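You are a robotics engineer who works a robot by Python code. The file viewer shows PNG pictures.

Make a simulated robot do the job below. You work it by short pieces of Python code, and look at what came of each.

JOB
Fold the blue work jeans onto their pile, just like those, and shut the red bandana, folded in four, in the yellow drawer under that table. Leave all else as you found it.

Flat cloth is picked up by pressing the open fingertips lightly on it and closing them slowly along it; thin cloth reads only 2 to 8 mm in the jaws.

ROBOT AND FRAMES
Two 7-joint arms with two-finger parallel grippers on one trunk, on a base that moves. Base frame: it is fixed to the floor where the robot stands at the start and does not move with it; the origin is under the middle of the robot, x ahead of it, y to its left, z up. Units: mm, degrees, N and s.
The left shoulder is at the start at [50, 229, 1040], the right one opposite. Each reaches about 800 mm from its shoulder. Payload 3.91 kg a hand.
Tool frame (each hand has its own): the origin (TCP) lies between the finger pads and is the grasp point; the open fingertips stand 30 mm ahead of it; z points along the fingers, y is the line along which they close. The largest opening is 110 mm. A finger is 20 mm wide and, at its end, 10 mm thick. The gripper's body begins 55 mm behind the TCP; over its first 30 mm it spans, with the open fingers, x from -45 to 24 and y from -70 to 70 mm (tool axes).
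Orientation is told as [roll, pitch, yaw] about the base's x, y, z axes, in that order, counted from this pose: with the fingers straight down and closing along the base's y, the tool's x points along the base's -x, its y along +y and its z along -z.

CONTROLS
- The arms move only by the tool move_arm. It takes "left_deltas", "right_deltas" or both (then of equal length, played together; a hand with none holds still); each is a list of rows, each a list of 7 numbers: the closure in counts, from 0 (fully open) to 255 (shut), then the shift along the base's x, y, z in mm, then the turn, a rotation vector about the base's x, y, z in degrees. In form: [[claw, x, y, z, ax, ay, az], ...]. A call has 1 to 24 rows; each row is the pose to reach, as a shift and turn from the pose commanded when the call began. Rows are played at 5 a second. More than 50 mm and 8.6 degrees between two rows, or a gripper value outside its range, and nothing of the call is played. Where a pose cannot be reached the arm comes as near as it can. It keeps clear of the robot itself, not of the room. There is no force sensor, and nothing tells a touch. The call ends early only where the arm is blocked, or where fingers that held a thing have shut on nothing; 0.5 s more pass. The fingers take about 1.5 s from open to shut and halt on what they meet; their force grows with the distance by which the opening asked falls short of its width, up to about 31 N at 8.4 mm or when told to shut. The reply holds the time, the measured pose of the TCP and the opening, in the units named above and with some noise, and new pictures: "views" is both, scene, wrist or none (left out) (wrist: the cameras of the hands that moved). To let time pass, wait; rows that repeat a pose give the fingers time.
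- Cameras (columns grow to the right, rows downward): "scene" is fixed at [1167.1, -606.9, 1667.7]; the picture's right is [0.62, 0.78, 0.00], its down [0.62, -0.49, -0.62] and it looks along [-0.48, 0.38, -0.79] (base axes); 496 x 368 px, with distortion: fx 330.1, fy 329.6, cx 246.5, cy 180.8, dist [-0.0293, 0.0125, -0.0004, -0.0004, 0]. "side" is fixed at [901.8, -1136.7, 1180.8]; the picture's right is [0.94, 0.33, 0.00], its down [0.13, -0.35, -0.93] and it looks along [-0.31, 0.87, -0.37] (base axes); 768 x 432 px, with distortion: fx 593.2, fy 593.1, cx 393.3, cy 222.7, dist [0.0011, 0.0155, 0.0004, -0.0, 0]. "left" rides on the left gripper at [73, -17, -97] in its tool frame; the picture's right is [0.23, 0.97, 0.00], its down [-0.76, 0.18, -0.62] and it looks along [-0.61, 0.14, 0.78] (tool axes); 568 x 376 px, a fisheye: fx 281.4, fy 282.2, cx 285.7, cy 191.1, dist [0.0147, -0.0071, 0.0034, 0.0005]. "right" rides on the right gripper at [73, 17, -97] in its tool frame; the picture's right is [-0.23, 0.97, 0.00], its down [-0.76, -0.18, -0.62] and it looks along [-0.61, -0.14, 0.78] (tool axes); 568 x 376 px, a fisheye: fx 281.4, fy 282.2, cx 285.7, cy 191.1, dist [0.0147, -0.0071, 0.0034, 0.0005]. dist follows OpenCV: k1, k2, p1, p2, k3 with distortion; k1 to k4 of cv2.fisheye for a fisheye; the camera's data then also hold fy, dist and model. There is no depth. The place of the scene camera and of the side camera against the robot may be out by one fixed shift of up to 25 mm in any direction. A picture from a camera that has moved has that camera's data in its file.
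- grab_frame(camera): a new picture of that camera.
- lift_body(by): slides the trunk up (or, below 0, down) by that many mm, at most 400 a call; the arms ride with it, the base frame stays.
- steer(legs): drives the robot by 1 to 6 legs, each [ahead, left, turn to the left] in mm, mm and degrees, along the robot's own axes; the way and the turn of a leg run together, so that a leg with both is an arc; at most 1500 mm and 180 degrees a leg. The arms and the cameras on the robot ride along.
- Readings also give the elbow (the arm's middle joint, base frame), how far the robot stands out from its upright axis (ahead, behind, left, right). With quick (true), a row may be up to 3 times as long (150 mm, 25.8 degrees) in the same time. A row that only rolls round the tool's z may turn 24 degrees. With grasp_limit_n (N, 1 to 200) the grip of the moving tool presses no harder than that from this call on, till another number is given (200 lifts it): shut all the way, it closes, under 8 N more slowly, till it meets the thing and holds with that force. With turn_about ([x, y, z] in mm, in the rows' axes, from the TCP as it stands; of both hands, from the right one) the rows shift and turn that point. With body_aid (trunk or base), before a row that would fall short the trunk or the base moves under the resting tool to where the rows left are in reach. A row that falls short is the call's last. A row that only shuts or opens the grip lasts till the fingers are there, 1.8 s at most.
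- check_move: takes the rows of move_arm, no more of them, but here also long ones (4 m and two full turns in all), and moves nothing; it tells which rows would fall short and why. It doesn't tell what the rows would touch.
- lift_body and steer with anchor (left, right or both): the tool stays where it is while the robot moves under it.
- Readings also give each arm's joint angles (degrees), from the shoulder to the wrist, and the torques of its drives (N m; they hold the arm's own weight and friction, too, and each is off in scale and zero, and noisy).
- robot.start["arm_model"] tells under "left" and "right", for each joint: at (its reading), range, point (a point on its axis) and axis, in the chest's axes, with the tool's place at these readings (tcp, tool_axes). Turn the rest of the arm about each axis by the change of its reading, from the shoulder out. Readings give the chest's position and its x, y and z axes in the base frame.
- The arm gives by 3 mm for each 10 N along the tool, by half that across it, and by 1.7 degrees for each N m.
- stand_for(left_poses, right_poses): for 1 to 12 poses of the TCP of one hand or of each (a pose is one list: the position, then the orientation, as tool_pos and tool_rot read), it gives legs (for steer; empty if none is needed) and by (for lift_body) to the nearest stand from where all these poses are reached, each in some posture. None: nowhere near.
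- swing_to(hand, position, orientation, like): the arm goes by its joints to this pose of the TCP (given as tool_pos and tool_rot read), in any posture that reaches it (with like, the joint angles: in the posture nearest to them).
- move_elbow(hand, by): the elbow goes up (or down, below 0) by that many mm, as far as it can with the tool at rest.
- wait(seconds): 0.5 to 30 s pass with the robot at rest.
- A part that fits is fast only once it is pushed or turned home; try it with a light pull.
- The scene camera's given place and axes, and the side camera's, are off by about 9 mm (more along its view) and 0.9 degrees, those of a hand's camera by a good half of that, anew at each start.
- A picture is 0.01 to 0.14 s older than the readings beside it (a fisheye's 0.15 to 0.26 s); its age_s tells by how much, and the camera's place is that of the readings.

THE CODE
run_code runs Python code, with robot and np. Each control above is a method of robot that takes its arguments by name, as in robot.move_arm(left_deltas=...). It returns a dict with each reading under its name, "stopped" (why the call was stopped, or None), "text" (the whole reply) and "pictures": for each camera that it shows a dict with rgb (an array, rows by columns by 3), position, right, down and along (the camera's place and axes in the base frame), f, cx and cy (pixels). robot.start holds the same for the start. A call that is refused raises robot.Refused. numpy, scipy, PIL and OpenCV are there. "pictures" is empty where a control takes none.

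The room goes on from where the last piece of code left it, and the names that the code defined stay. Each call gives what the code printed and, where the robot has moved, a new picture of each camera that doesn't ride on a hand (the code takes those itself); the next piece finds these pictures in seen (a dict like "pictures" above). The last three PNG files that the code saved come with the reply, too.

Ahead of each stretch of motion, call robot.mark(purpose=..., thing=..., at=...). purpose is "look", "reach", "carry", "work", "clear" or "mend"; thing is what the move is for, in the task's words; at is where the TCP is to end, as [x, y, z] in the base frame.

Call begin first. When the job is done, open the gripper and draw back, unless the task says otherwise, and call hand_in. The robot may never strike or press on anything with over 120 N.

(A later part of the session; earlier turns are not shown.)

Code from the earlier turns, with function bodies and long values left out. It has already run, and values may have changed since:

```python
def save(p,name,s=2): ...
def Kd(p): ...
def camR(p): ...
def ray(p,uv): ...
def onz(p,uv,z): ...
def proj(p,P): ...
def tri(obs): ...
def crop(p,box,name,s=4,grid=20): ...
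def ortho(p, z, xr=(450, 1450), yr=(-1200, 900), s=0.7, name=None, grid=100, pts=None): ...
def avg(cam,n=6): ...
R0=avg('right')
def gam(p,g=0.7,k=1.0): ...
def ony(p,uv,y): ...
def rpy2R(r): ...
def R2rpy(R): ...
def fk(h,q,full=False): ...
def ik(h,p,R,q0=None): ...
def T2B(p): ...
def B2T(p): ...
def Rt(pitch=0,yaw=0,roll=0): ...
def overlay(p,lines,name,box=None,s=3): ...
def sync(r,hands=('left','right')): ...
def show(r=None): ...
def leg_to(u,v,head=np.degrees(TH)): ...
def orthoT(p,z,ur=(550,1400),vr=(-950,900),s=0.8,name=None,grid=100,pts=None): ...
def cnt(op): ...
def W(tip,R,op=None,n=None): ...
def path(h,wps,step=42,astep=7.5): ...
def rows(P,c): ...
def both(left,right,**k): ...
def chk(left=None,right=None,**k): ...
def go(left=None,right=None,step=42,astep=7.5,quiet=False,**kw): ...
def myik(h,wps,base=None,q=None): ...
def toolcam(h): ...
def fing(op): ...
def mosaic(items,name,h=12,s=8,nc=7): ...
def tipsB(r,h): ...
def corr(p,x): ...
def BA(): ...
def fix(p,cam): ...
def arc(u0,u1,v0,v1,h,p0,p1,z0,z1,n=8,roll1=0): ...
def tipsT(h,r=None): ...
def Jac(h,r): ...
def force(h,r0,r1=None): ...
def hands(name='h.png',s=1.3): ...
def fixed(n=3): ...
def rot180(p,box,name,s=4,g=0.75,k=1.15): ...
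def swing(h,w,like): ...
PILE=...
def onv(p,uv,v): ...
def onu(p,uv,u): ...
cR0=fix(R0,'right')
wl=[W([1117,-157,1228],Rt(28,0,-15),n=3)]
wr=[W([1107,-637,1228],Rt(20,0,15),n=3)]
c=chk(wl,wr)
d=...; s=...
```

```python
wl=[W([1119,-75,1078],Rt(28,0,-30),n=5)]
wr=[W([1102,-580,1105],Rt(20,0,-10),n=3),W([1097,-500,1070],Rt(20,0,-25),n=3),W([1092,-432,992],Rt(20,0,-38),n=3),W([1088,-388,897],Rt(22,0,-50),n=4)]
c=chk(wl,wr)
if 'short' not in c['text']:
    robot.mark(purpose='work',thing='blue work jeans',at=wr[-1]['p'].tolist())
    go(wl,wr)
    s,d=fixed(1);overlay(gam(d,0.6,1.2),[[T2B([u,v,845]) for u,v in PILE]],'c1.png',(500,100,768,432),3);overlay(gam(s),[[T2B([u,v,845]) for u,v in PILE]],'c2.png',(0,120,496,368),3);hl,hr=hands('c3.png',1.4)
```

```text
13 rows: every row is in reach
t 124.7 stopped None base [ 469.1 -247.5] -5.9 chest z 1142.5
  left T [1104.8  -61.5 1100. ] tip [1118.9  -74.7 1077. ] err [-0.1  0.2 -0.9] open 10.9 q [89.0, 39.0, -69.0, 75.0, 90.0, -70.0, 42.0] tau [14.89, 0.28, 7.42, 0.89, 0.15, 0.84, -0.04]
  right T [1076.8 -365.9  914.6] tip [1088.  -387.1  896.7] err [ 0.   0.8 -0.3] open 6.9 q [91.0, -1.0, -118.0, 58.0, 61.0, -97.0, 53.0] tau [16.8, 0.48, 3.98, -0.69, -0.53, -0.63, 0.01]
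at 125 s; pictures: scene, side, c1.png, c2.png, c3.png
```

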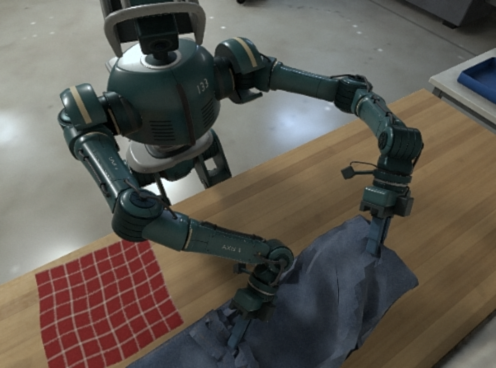

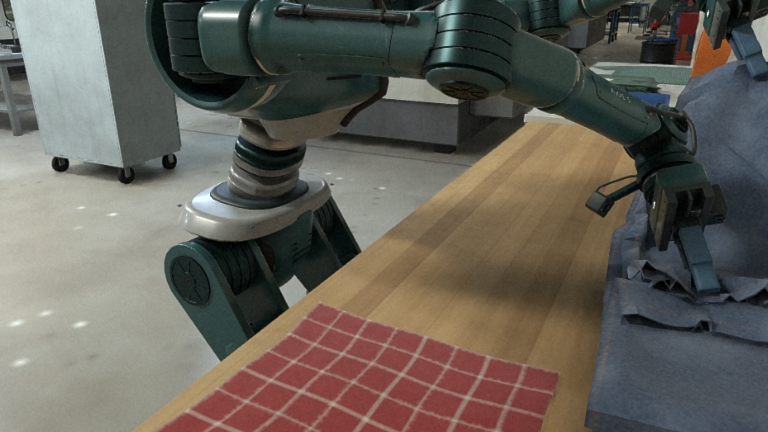

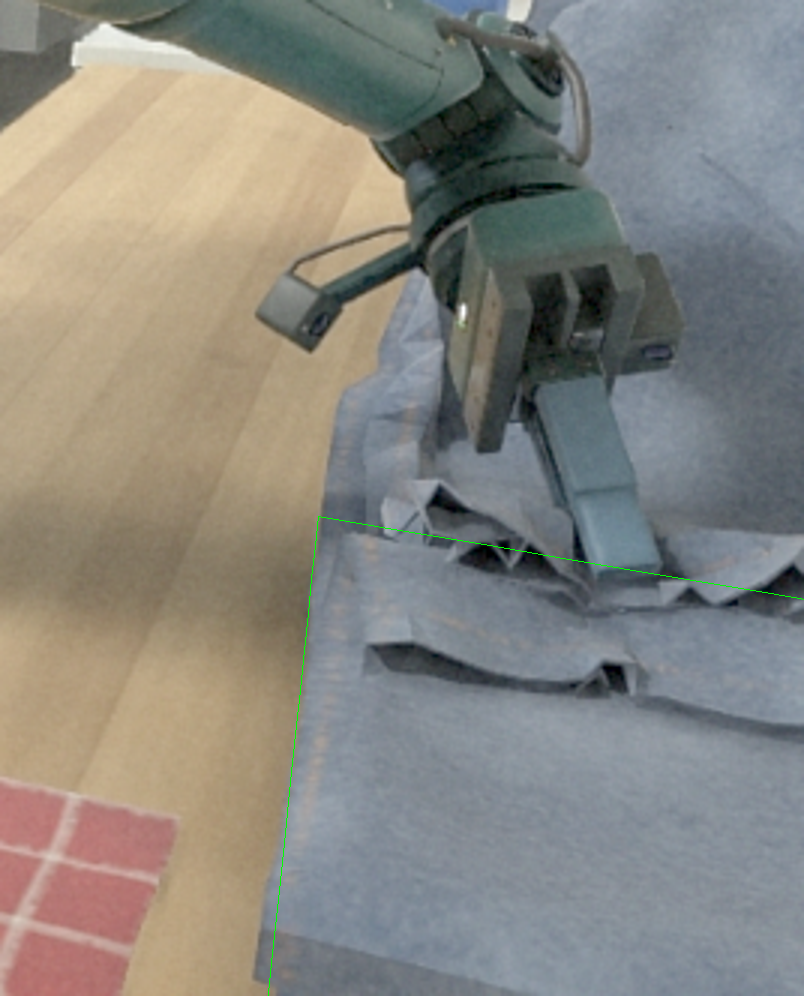

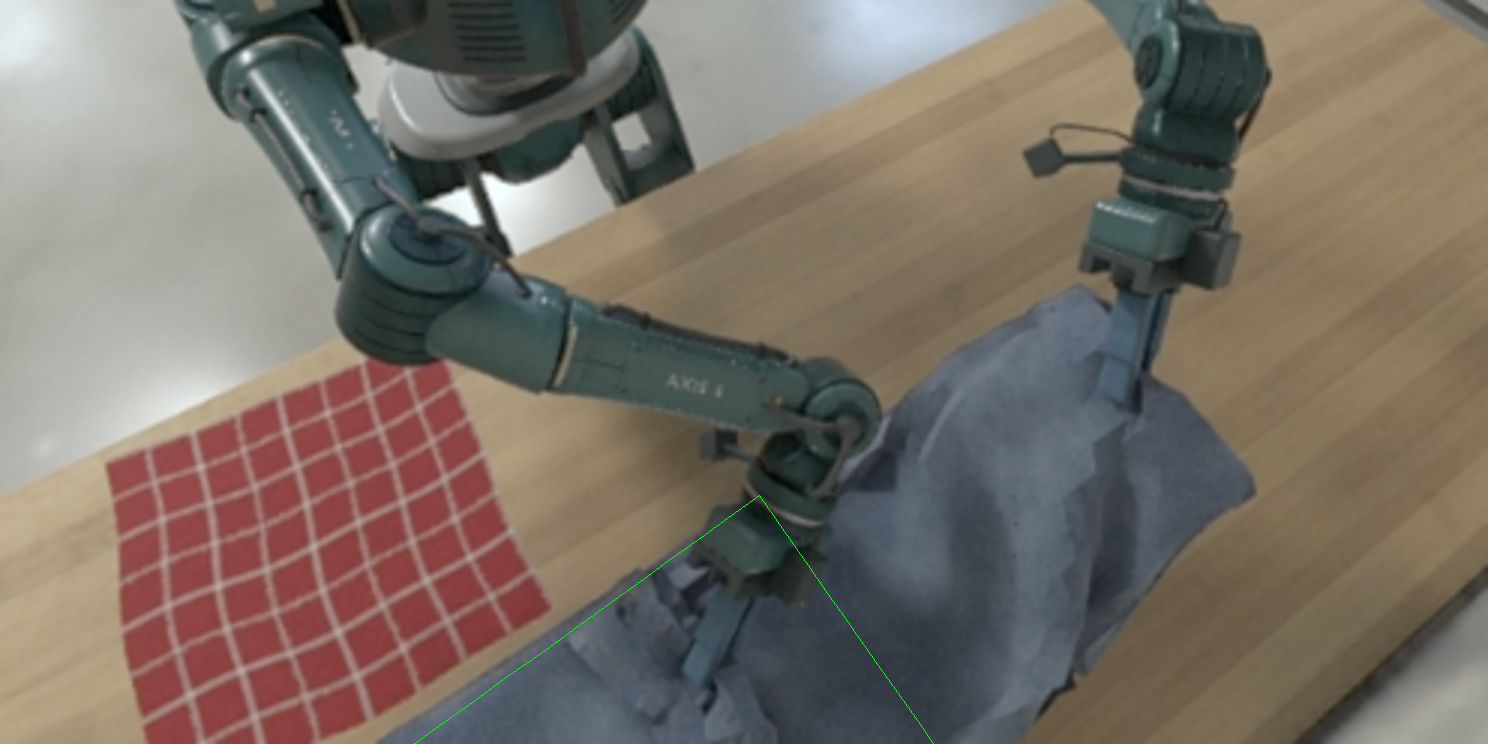

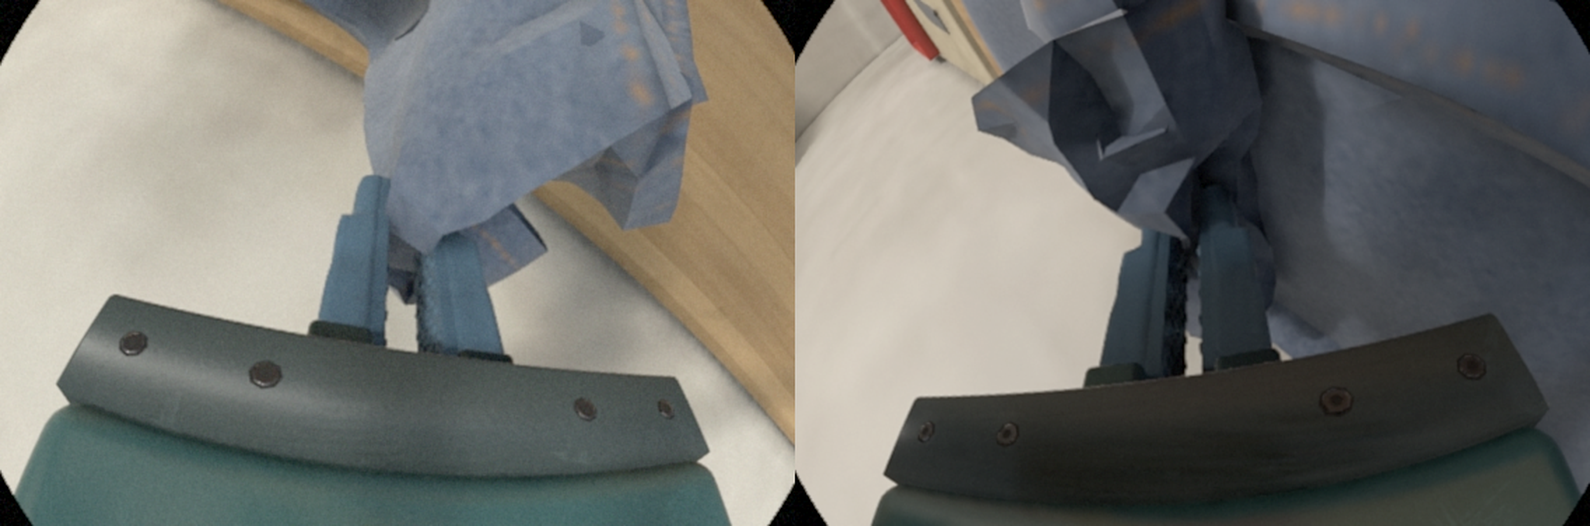

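```python
d=fix(avg('side',4),'side')
overlay(gam(d,0.6,1.3),[[T2B([u,v,845]) for u,v in PILE]]+[([T2B([995,v,z]) for z in (850,890)],(255,255,0)) for v in (-560,-580,-600,-620)]+[([T2B([u,-600,875]) for u in (995,1250)],(255,0,0))],'c1.png',(560,340,768,432),7)
print([onu(d,(586,420),u) for u in (990,997,1005)])
```

```text
[array([ 990., -447.,  742.]), array([ 997., -545.,  819.]), array([1005., -657.,  906.])]
at 125 s; pictures: c1.png
```

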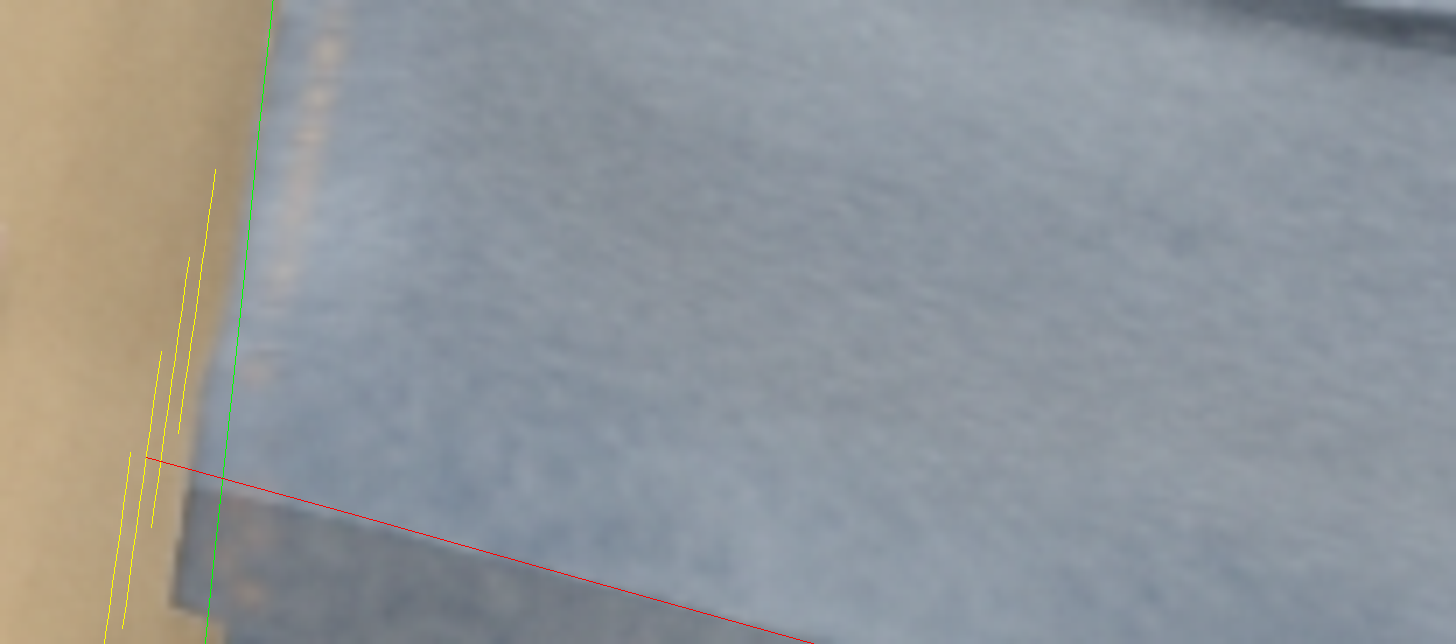

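```python
go(None,[W([1088,-385,886],Rt(22,0,-50),n=1),W([1088,-388,893],Rt(22,0,-50),45,n=4)])
robot.mark(purpose='clear',thing='blue work jeans',at=W([1060,-420,990],Rt(12))['p'].tolist())
go(None,[W([1082,-362,925],Rt(21,0,-45),60,n=2),W([1070,-385,975],Rt(16,0,-22),90,n=3),W([1060,-420,985],Rt(12,0,0),110,n=3)])
s,d=fixed(2);overlay(gam(d,0.6,1.2),[[T2B([u,v,845]) for u,v in PILE]],'c1.png',(560,200,768,432),4);hr=fix(avg('right',3),'right');rot180(hr,(0,0,568,300),'c2.png',2.5)
orthoT(gam(hr),872,ur=(930,1330),vr=(-720,-200),s=2.2,grid=50,name='c3.png',pts=PILE)
```

```text
t 127.0 stopped None base [ 469.1 -247.5] -5.9 chest z 1142.5
  left T [1104.8  -61.4 1100. ] tip [1118.8  -74.6 1077. ] err [-0.1  0.3 -0.9] open 10.9 q [89.0, 39.0, -69.0, 75.0, 90.0, -70.0, 42.0] tau [15.51, -0.54, 6.88, 0.79, 0.1, 0.85, -0.07]
  right T [1076.3 -366.4  910.2] tip [1087.4 -387.8  892.4] err [-0.5  0.3 -0.7] open 44.9 q [90.0, -1.0, -118.0, 57.0, 61.0, -97.0, 52.0] tau [16.79, 0.22, 3.95, -0.42, -0.59, -0.63, 0.0]
t 129.1 stopped None base [ 469.1 -247.5] -5.9 chest z 1141.9
  left T [1104.8  -61.1 1099.5] tip [1118.8  -74.3 1076.5] err [-0.1  0.6 -1.4] open 10.9 q [89.0, 39.0, -69.0, 75.0, 90.0, -70.0, 42.0] tau [15.77, -0.72, 7.2, 0.36, 0.19, 0.81, -0.08]
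  right T [1052.8 -420.2 1014.3] tip [1058.9 -420.2  984.9] err [-1.  -0.2 -0. ] open 109.5 q [98.0, 33.0, -92.0, 79.0, 88.0, -86.0, 47.0] tau [15.3, -1.39, 5.76, 0.4, -0.19, 0.17, 0.06]
at 130 s; pictures: scene, side, c1.png, c2.png, c3.png
```

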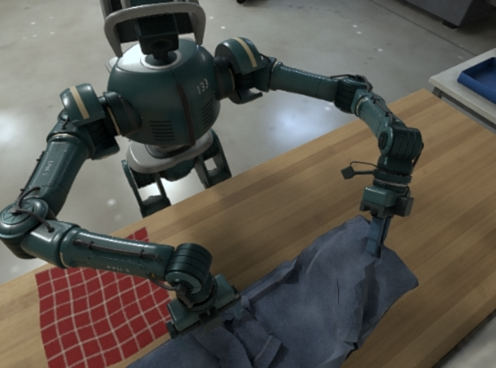

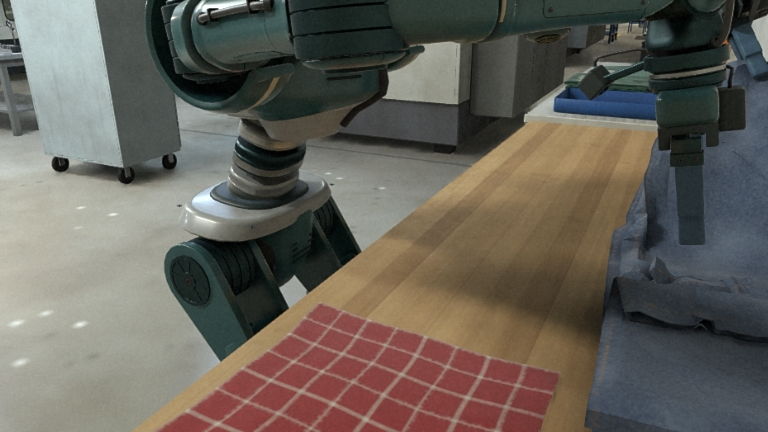

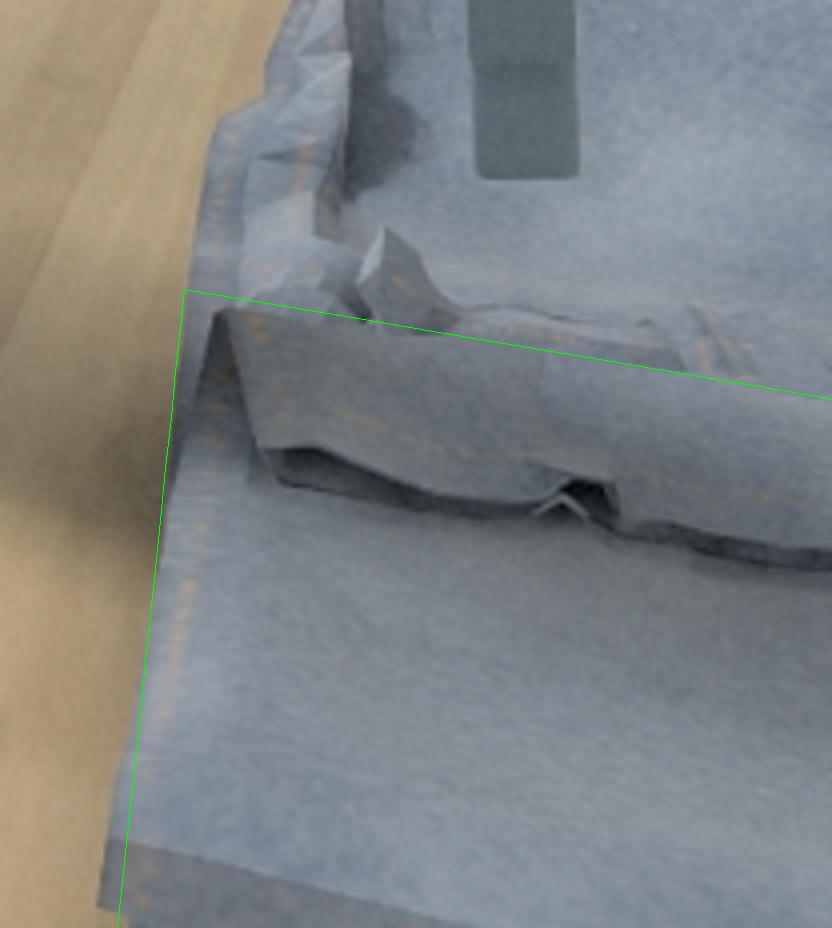

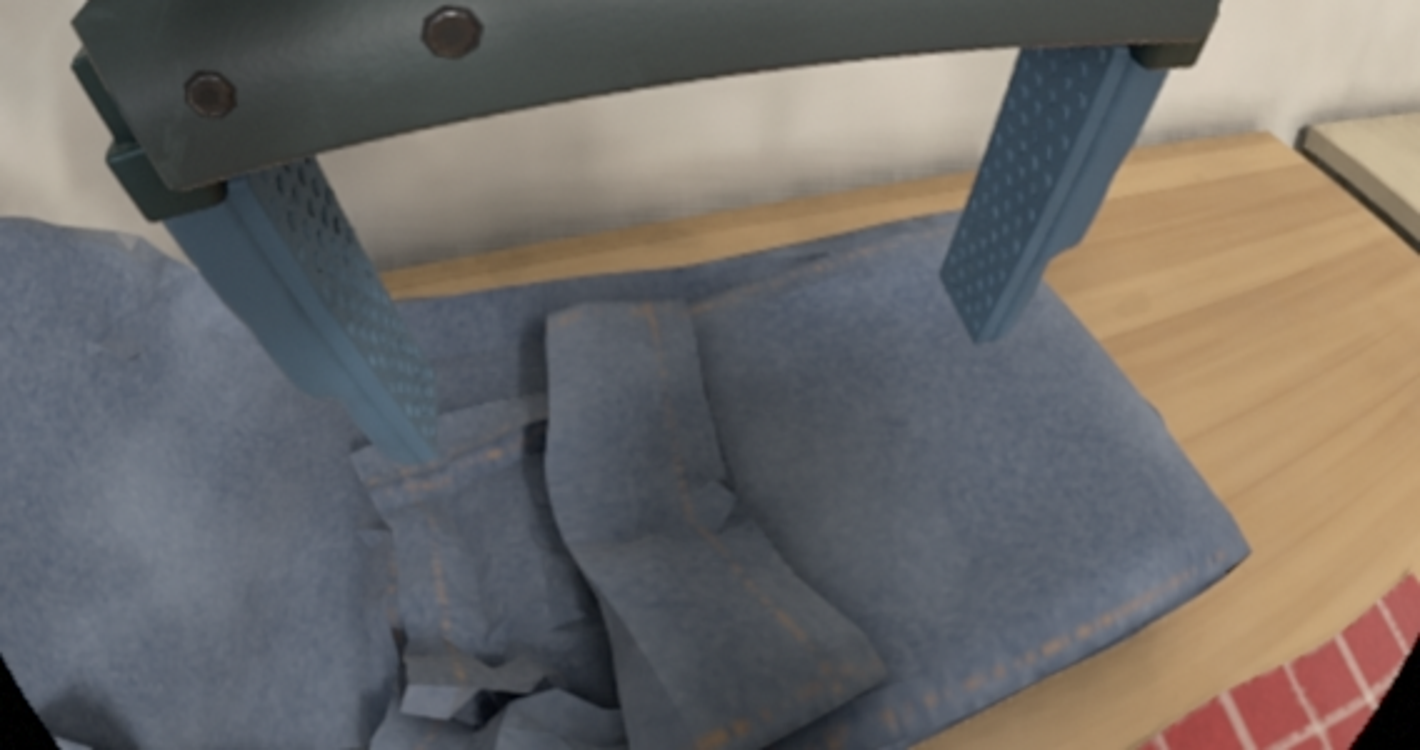

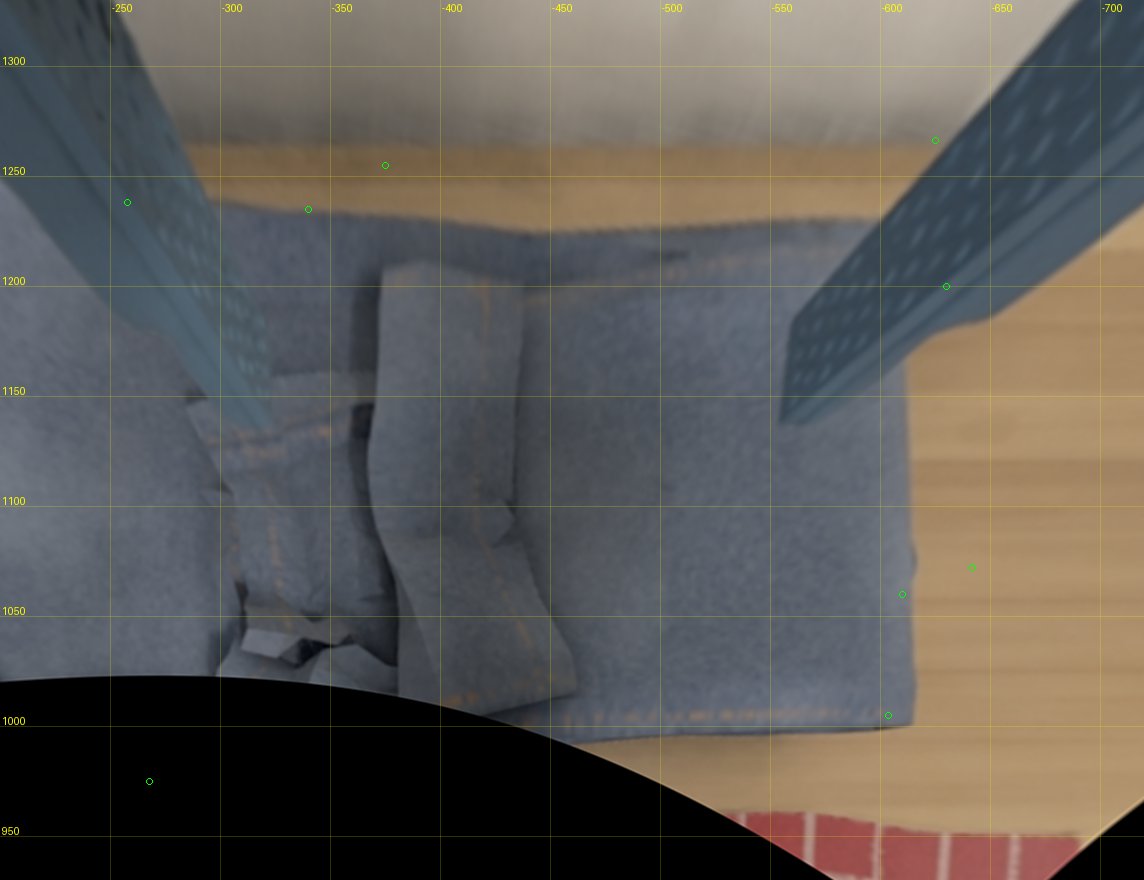

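```python
for n,o in [('cuff corner',[(hr,(213,27)),(d,(629,319))]),('notch',[(hr,(273,101)),(d,(701,322))]),('knee corner',[(hr,(67,79)),(d,(586,412))])]:
    X,e=tri(o);print(n,B2T(X).round(),e)
for z in (860,870,880,890): print(z,B2T(onz(hr,(273,101),z)).round(),B2T(onz(d,(701,327),z)).round(),B2T(onz(hr,(213,27),z)).round(),B2T(onz(d,(629.5,320.5),z)).round())
```

```text
cuff corner [1014. -457.  885.] [2.8, 2.8]
notch [1084. -432.  887.] [2.1, 2.1]
knee corner [1000. -610.  877.] [0.3, 0.3]
860 [1102. -436.  860.] [1086. -394.  860.] [1017. -464.  860.] [1017. -413.  860.]
870 [1096. -434.  870.] [1084. -413.  870.] [1015. -461.  870.] [1017. -432.  870.]
880 [1090. -433.  880.] [1083. -432.  880.] [1013. -459.  880.] [1018. -450.  880.]
890 [1084. -431.  890.] [1081. -451.  890.] [1010. -456.  890.] [1018. -468.  890.]
at 130 s; pictures: none, as the robot has not moved
```

```python
wr=[W([1100,-478,915],Rt(10,0,12),4,n=5),W([1105,-475,870],Rt(10,0,15),4,n=3),W([1105,-410,870],Rt(10,0,15),n=4),W([1105,-375,876],Rt(10,0,12),n=2),W([1105,-335,888],Rt(10,0,5),n=2),W([1098,-335,930],Rt(10,0,0),n=2),W([1065,-420,990],Rt(12,0,0),60,n=4)]
c=chk(None,wr)
if 'short' not in c['text']:
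    robot.mark(purpose='work',thing='blue work jeans',at=wr[4]['p'].tolist())
    go(None,wr)
    s,d=fixed(2);overlay(gam(d,0.6,1.2),[[T2B([u,v,845]) for u,v in PILE]],'c1.png',(560,200,768,432),4);hr=fix(avg('right',3),'right');rot180(hr,(0,0,568,300),'c2.png',2.5)
    orthoT(gam(hr),875,ur=(930,1330),vr=(-720,-200),s=2.2,grid=50,name='c3.png',pts=PILE)
```

```text
22 rows: every row is in reach
t 134.7 stopped None base [ 469.1 -247.5] -5.9 chest z 1141.5
  left T [1104.5  -61.4 1100. ] tip [1118.5  -74.5 1077. ] err [-0.4  0.4 -0.9] open 10.9 q [89.0, 39.0, -69.0, 75.0, 90.0, -71.0, 42.0] tau [15.33, -0.11, 7.02, 0.75, 0.12, 0.85, -0.09]
  right T [1058.  -419.6 1019.4] tip [1064.1 -419.8  990. ] err [-0.8  0.4  0.1] open 60.1 q [99.0, 32.0, -92.0, 77.0, 88.0, -86.0, 46.0] tau [15.33, -0.21, 6.11, 0.34, -0.16, 0.16, 0.02]
at 135 s; pictures: scene, side, c1.png, c2.png, c3.png
```

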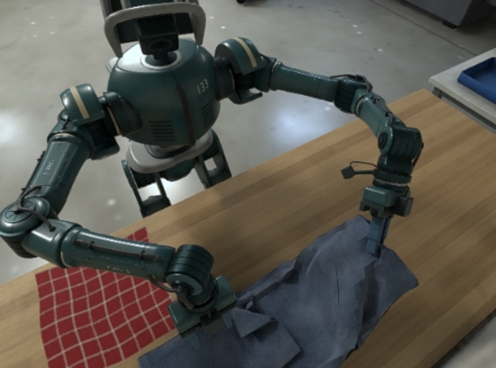

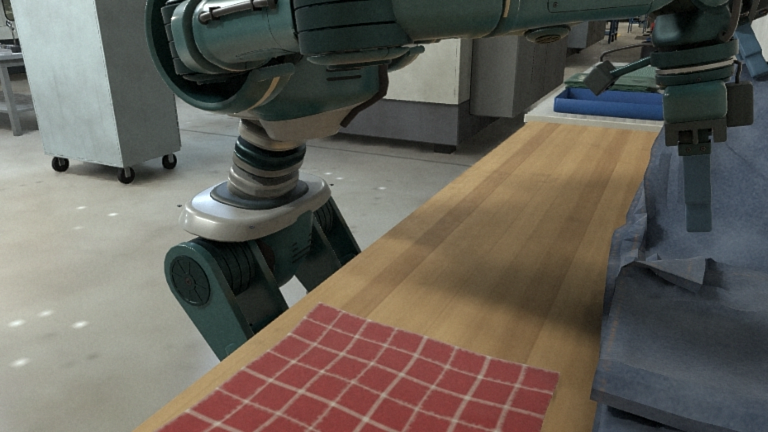

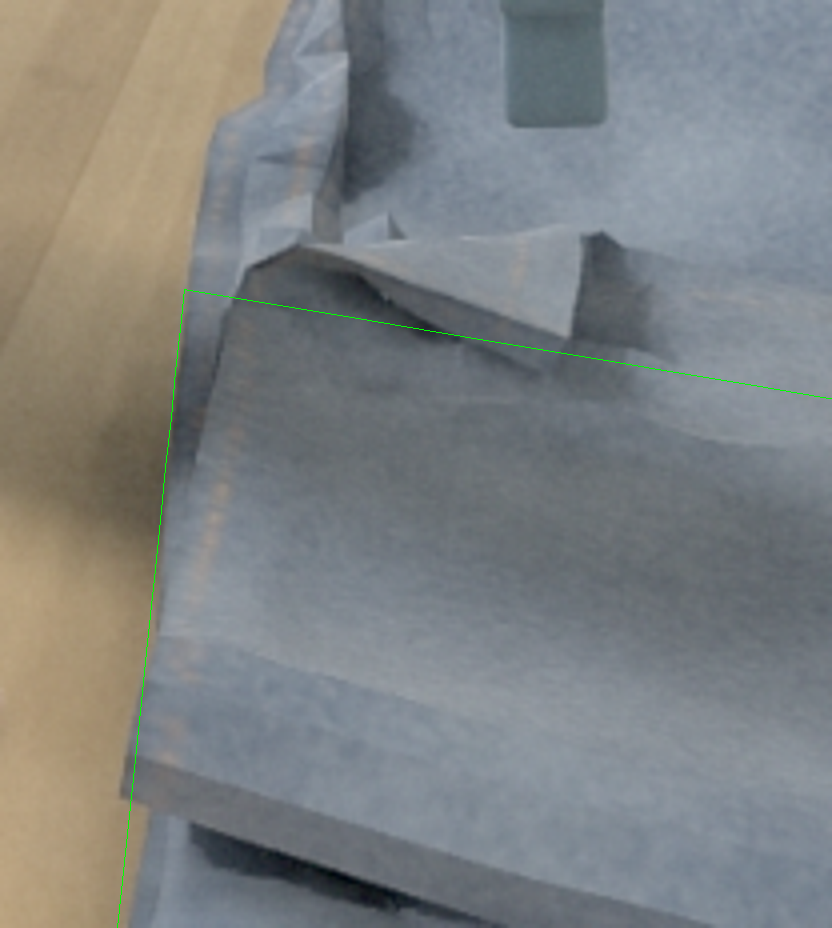

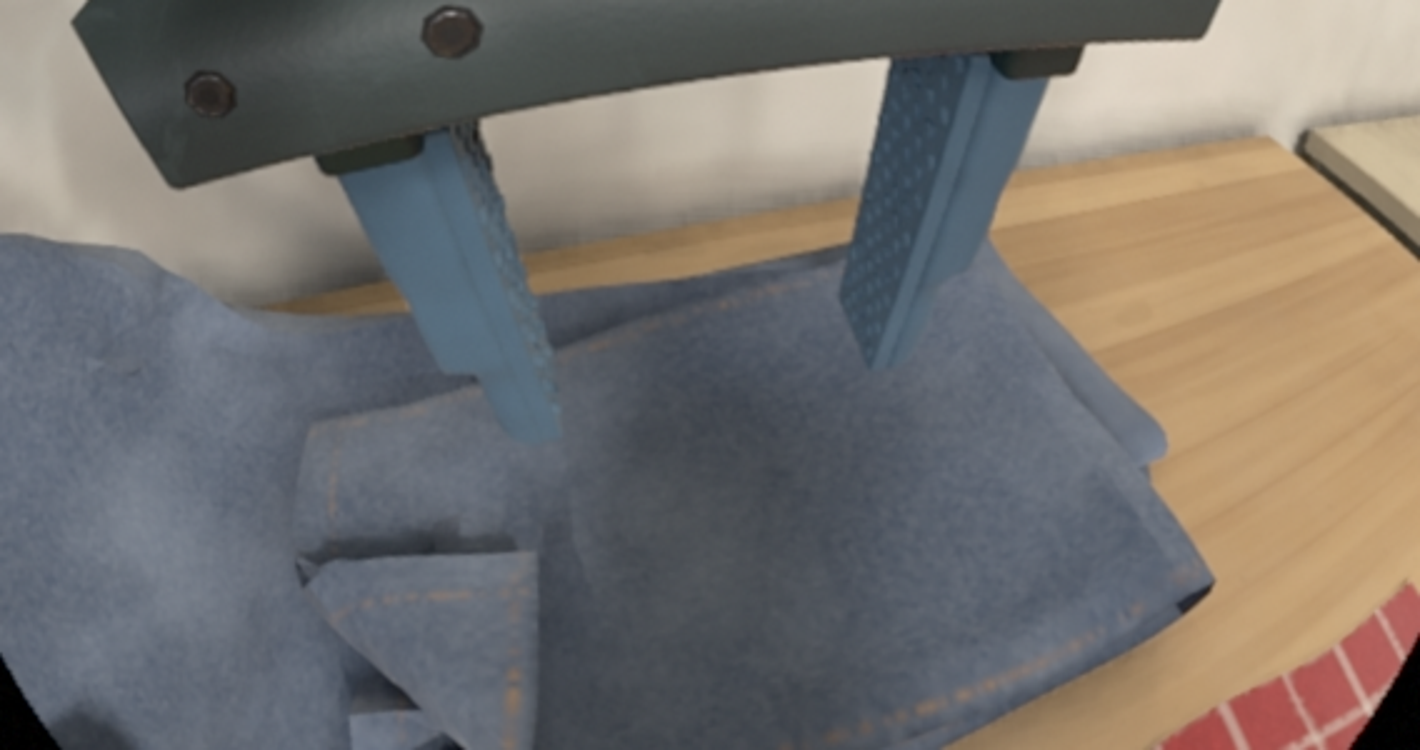

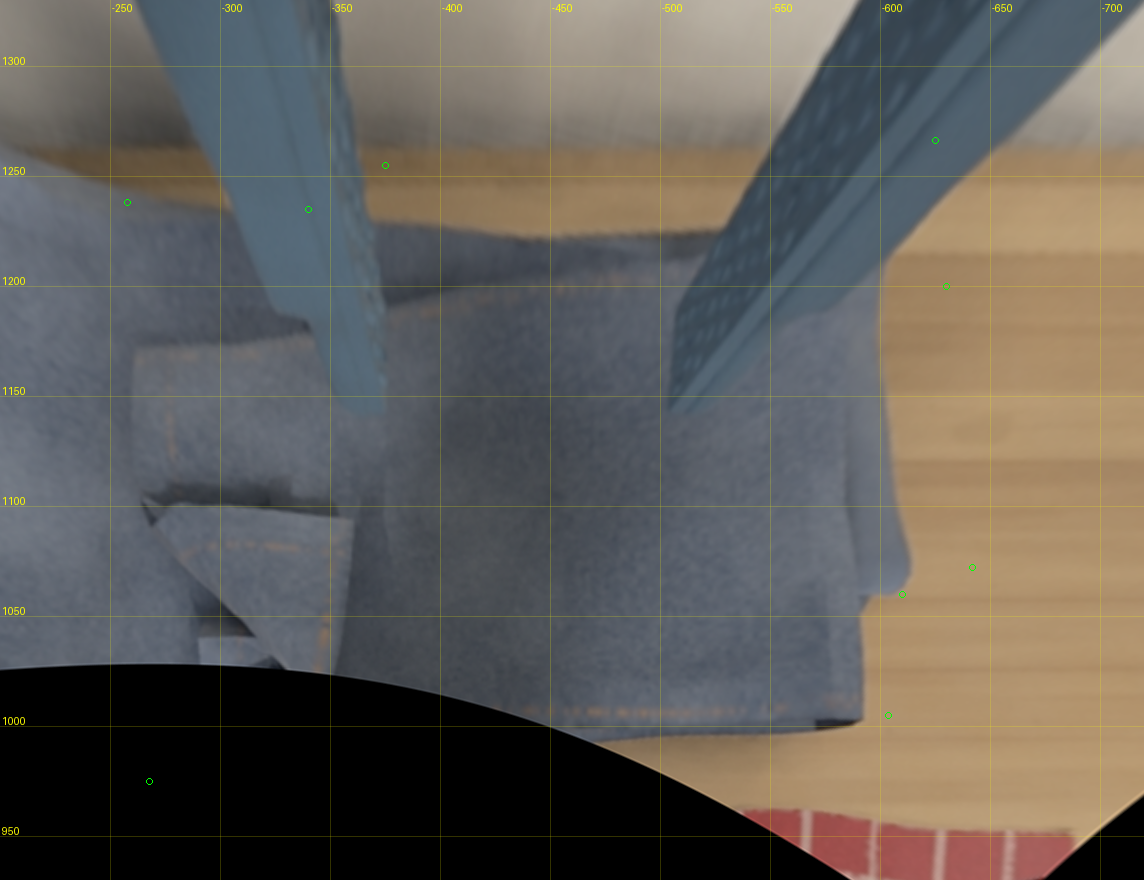

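```python
for n,o in [('ear corner',[(hr,(352.6,78.2)),(d,(702,284))]),('ear base far',[(hr,(440,75)),(d,(705.5,258))]),('knee corner',[(hr,(82,67)),(d,(590,393))])]:
    X,e=tri(o);print(n,B2T(X).round(),e)
print(B2T(onz(d,(636,260.5),895)).round(),B2T(onz(d,(690,297),880)).round())
crop(gam(s),(170,260,330,368),'c1.png',7)
```

```text
ear corner [1081. -365.  896.] [0.2, 0.2]
ear base far [1086. -288.  897.] [2.1, 2.1]
knee corner [1001. -587.  880.] [1.3, 1.3]
[1011. -330.  895.] [1072. -369.  880.]
at 135 s; pictures: c1.png
```

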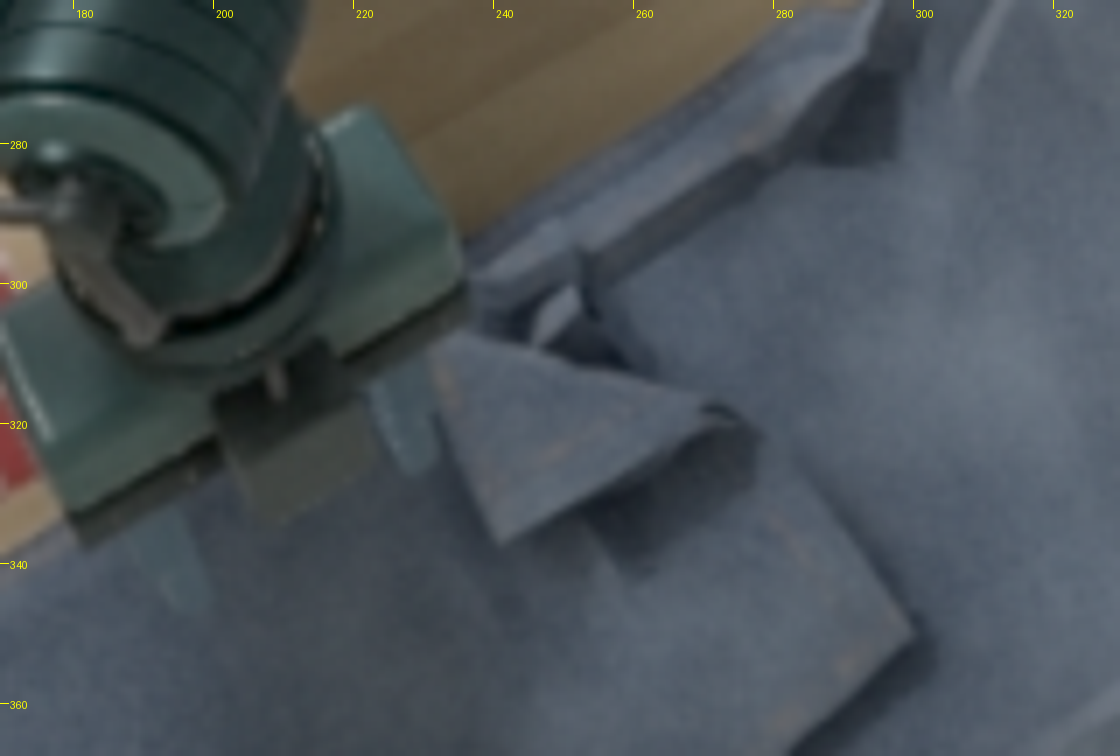

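```python
Re=Rt(-6,30,18)
wr=[W([1100,-398,925],Re,4,n=5),W([1100,-393,881],Re,4,n=2),W([1068,-346,882],Re,n=3),W([1046,-314,896],Re,n=2),W([1022,-280,902],Rt(-3,30,8),n=2),W([1022,-290,945],Rt(0,25,0),n=2),W([1045,-400,995],Rt(12,0,0),70,n=4)]
c=chk(None,wr)
if 'short' not in c['text']:
    robot.mark(purpose='mend',thing='blue work jeans',at=wr[4]['p'].tolist())
    go(None,wr)
    s,d=fixed(2);overlay(gam(d,0.6,1.2),[[T2B([u,v,845]) for u,v in PILE]],'c1.png',(560,200,768,432),4);hr=fix(avg('right',3),'right');rot180(hr,(0,0,568,300),'c2.png',2.5)
    orthoT(gam(hr),875,ur=(930,1330),vr=(-720,-200),s=2.2,grid=50,name='c3.png',pts=PILE)
```

```text
20 rows: every row is in reach
t 139.9 stopped None base [ 469.1 -247.5] -5.9 chest z 1139.9
  left T [1104.4  -61.3 1100.7] tip [1118.5  -74.4 1077.7] err [-0.5  0.5 -0.2] open 10.9 q [90.0, 39.0, -70.0, 75.0, 91.0, -70.0, 42.0] tau [14.6, 0.19, 7.11, 0.63, 0.09, 0.91, -0.08]
  right T [1037.9 -399.8 1024.2] tip [1044.  -399.9  994.8] err [-0.8  0.2 -0.1] open 69.8 q [101.0, 32.0, -93.0, 82.0, 90.0, -86.0, 51.0] tau [15.26, -0.72, 5.83, -0.18, -0.1, -0.03, -0.02]
at 141 s; pictures: scene, side, c1.png, c2.png, c3.png
```

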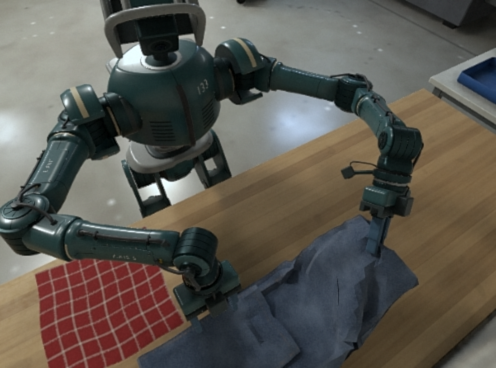

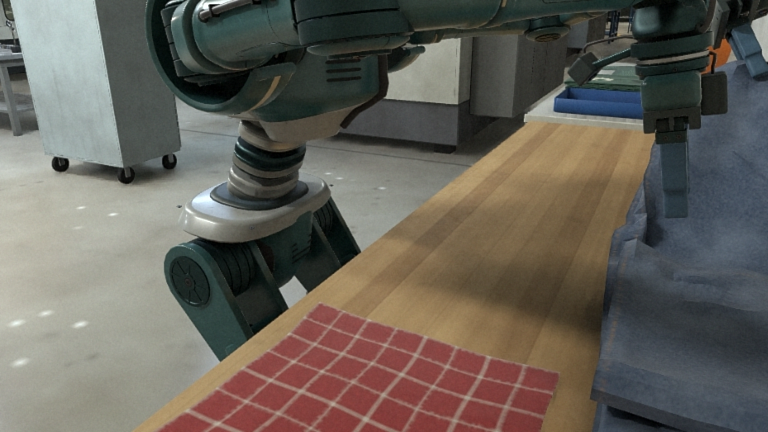

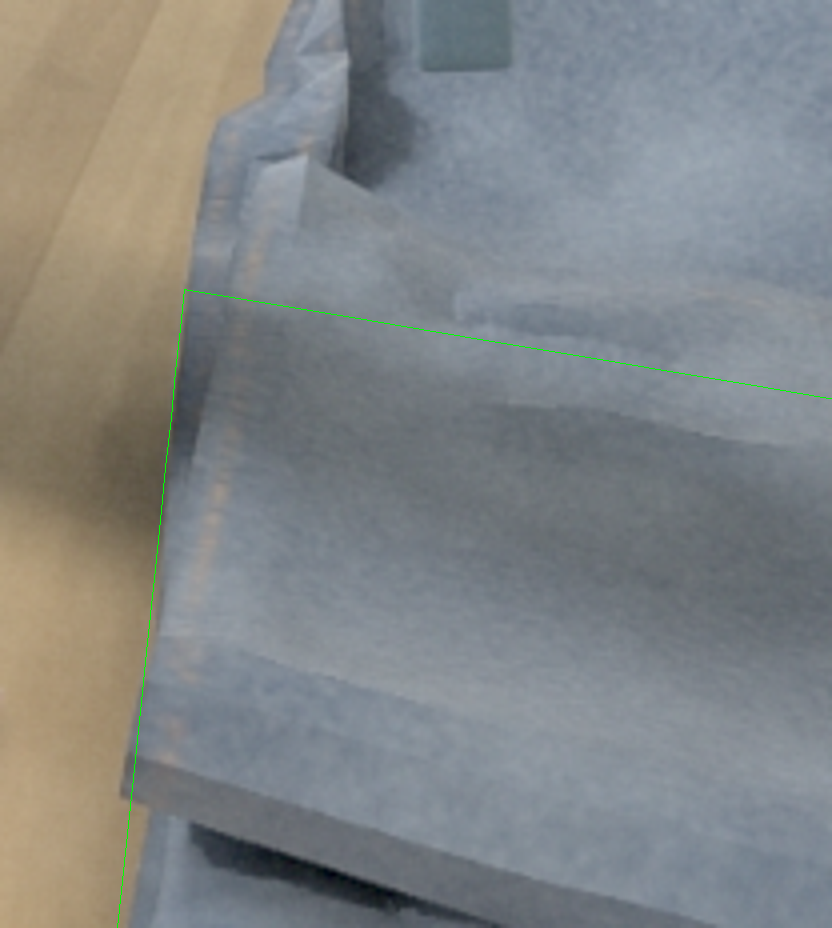

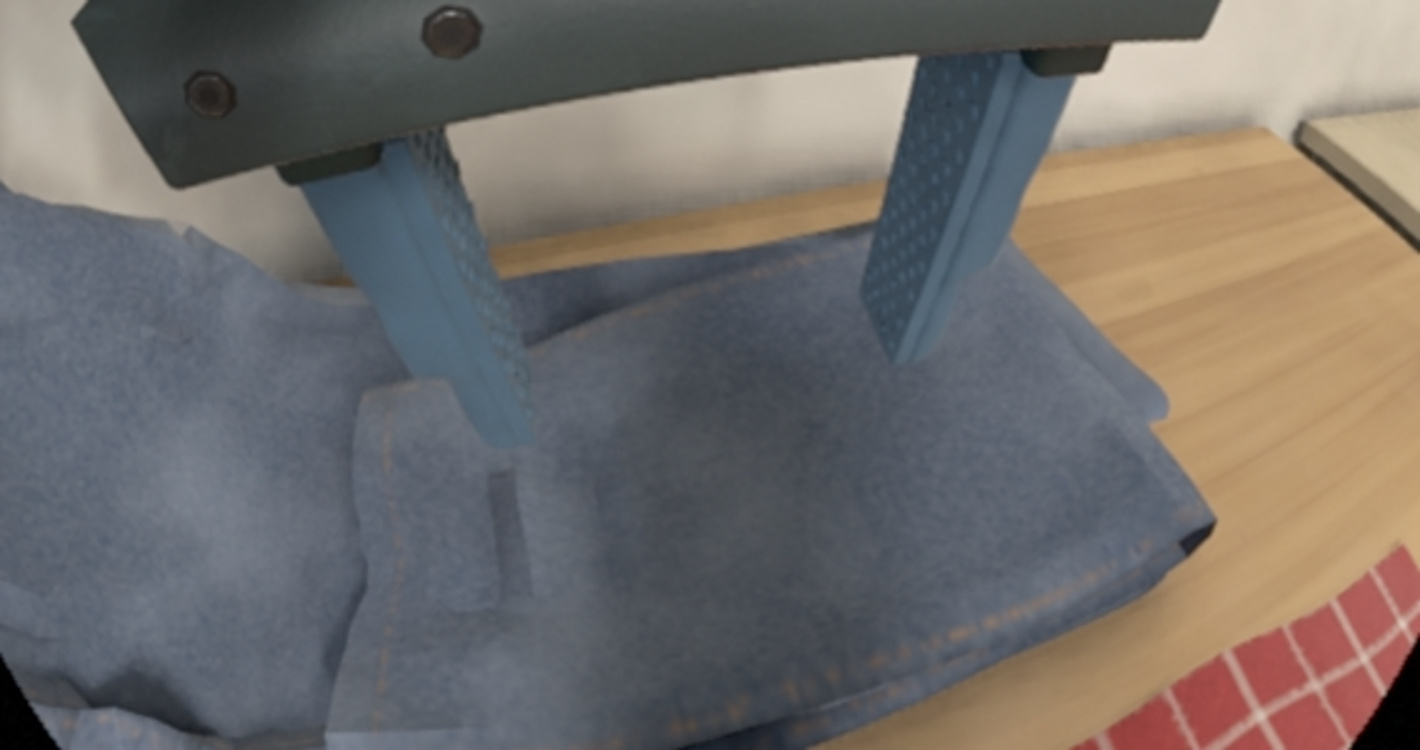

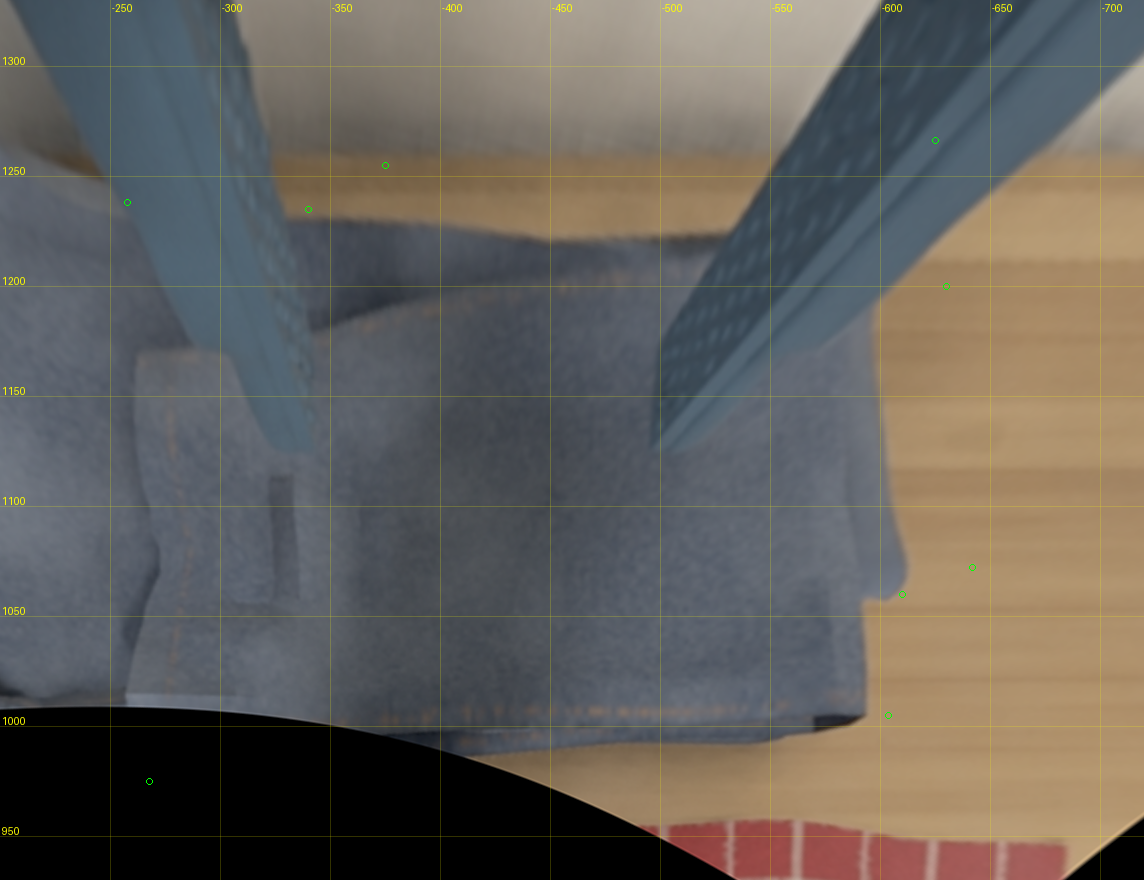

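```python
wl=[W([1172,-90,1095],Rt(31,0,-12),n=6)];wr=[W([900,-470,1020],Rt(22,0,0),60,n=6)]
myik('left',[W([1138,-410,1085],Rt(31,0,-12)),W([1148,-455,1020],Rt(34,0,15)),W([1155,-505,912],Rt(36,0,38))],base=[435,-570,1140])
myik('left',[W([1138,-410,1085],Rt(31,0,-12)),W([1148,-455,1020],Rt(34,0,15)),W([1155,-505,912],Rt(36,0,38))],base=[435,-570,1060])
c=chk(wl,wr)
if 'short' not in c['text']:
    robot.mark(purpose='work',thing='blue work jeans',at=W([1155,-505,912],Rt(36,0,38))['p'].tolist())
    go(wl,wr)
    r=robot.steer(legs=[[-34,-10,0],[0,-300,-0.5]]);sync(r);show()
    s,d=fixed(1);overlay(gam(d,0.6,1.2),[[T2B([u,v,845]) for u,v in PILE]],'c1.png',(400,0,768,432),2.5);overlay(gam(s),[[T2B([u,v,845]) for u,v in PILE]],'c2.png',(0,120,496,368),3);hl,hr=hands('c3.png',1.4)
```

```text
left [1123. -405. 1110.] err 0.0 [98.0, 24.0, -78.0, 57.0, 80.0, -74.0, 36.0]
left [1131. -461. 1044.] err 0.0 [97.0, 9.0, -93.0, 52.0, 64.0, -77.0, 41.0]
left [1137. -520.  931.] err 1.2 [81.0, -21.0, -91.0, 11.0, 36.0, -72.0, 32.0]
left [1123. -405. 1110.] err 0.0 [105.0, 18.0, -72.0, 44.0, 79.0, -83.0, 30.0]
left [1131. -461. 1044.] err 0.0 [103.0, 6.0, -87.0, 44.0, 64.0, -83.0, 34.0]
left [1137. -520.  931.] err 0.0 [92.0, -16.0, -101.0, 22.0, 51.0, -79.0, 32.0]
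6 rows: every row is in reach
t 142.9 stopped None base [ 469.1 -247.5] -5.9 chest z 1140.9
  left T [1156.2  -84.1 1119.3] tip [1171.6  -89.5 1094.1] err [-0.4  0.5 -0.9] open 10.7 q [98.0, 23.0, -77.0, 56.0, 80.0, -76.0, 36.0] tau [17.34, 0.12, 6.02, 0.29, -0.24, 0.75, -0.12]
  right T [ 887.7 -469.9 1047.7] tip [ 898.9 -470.  1019.9] err [-1.1  0.1 -0.1] open 60.0 q [107.0, 61.0, -91.0, 128.0, 84.0, -88.0, 68.0] tau [8.61, -1.5, 5.54, -0.61, -0.32, 0.14, 0.02]
t 151.3 stopped stopped in leg 2: the robot was blocked; the commanded pose is now the measured one base [ 439.6 -409.7] -6.1 chest z 1141.1
  left T [1125.1 -242.4 1119.8] tip [1140.5 -247.8 1094.6] err [0. 0. 0.] open 10.7 q [98.0, 23.0, -77.0, 56.0, 80.0, -76.0, 36.0] tau [17.21, -1.01, 5.58, 0.56, -0.14, 0.77, -0.09]
  right T [ 855.2 -627.1 1047.2] tip [ 866.4 -627.2 1019.4] err [0. 0. 0.] open 60.0 q [107.0, 61.0, -91.0, 128.0, 84.0, -88.0, 68.0] tau [9.03, -1.91, 5.55, -0.47, -0.23, 0.16, 0.02]
at 153 s; pictures: scene, side, c1.png, c2.png, c3.png
```

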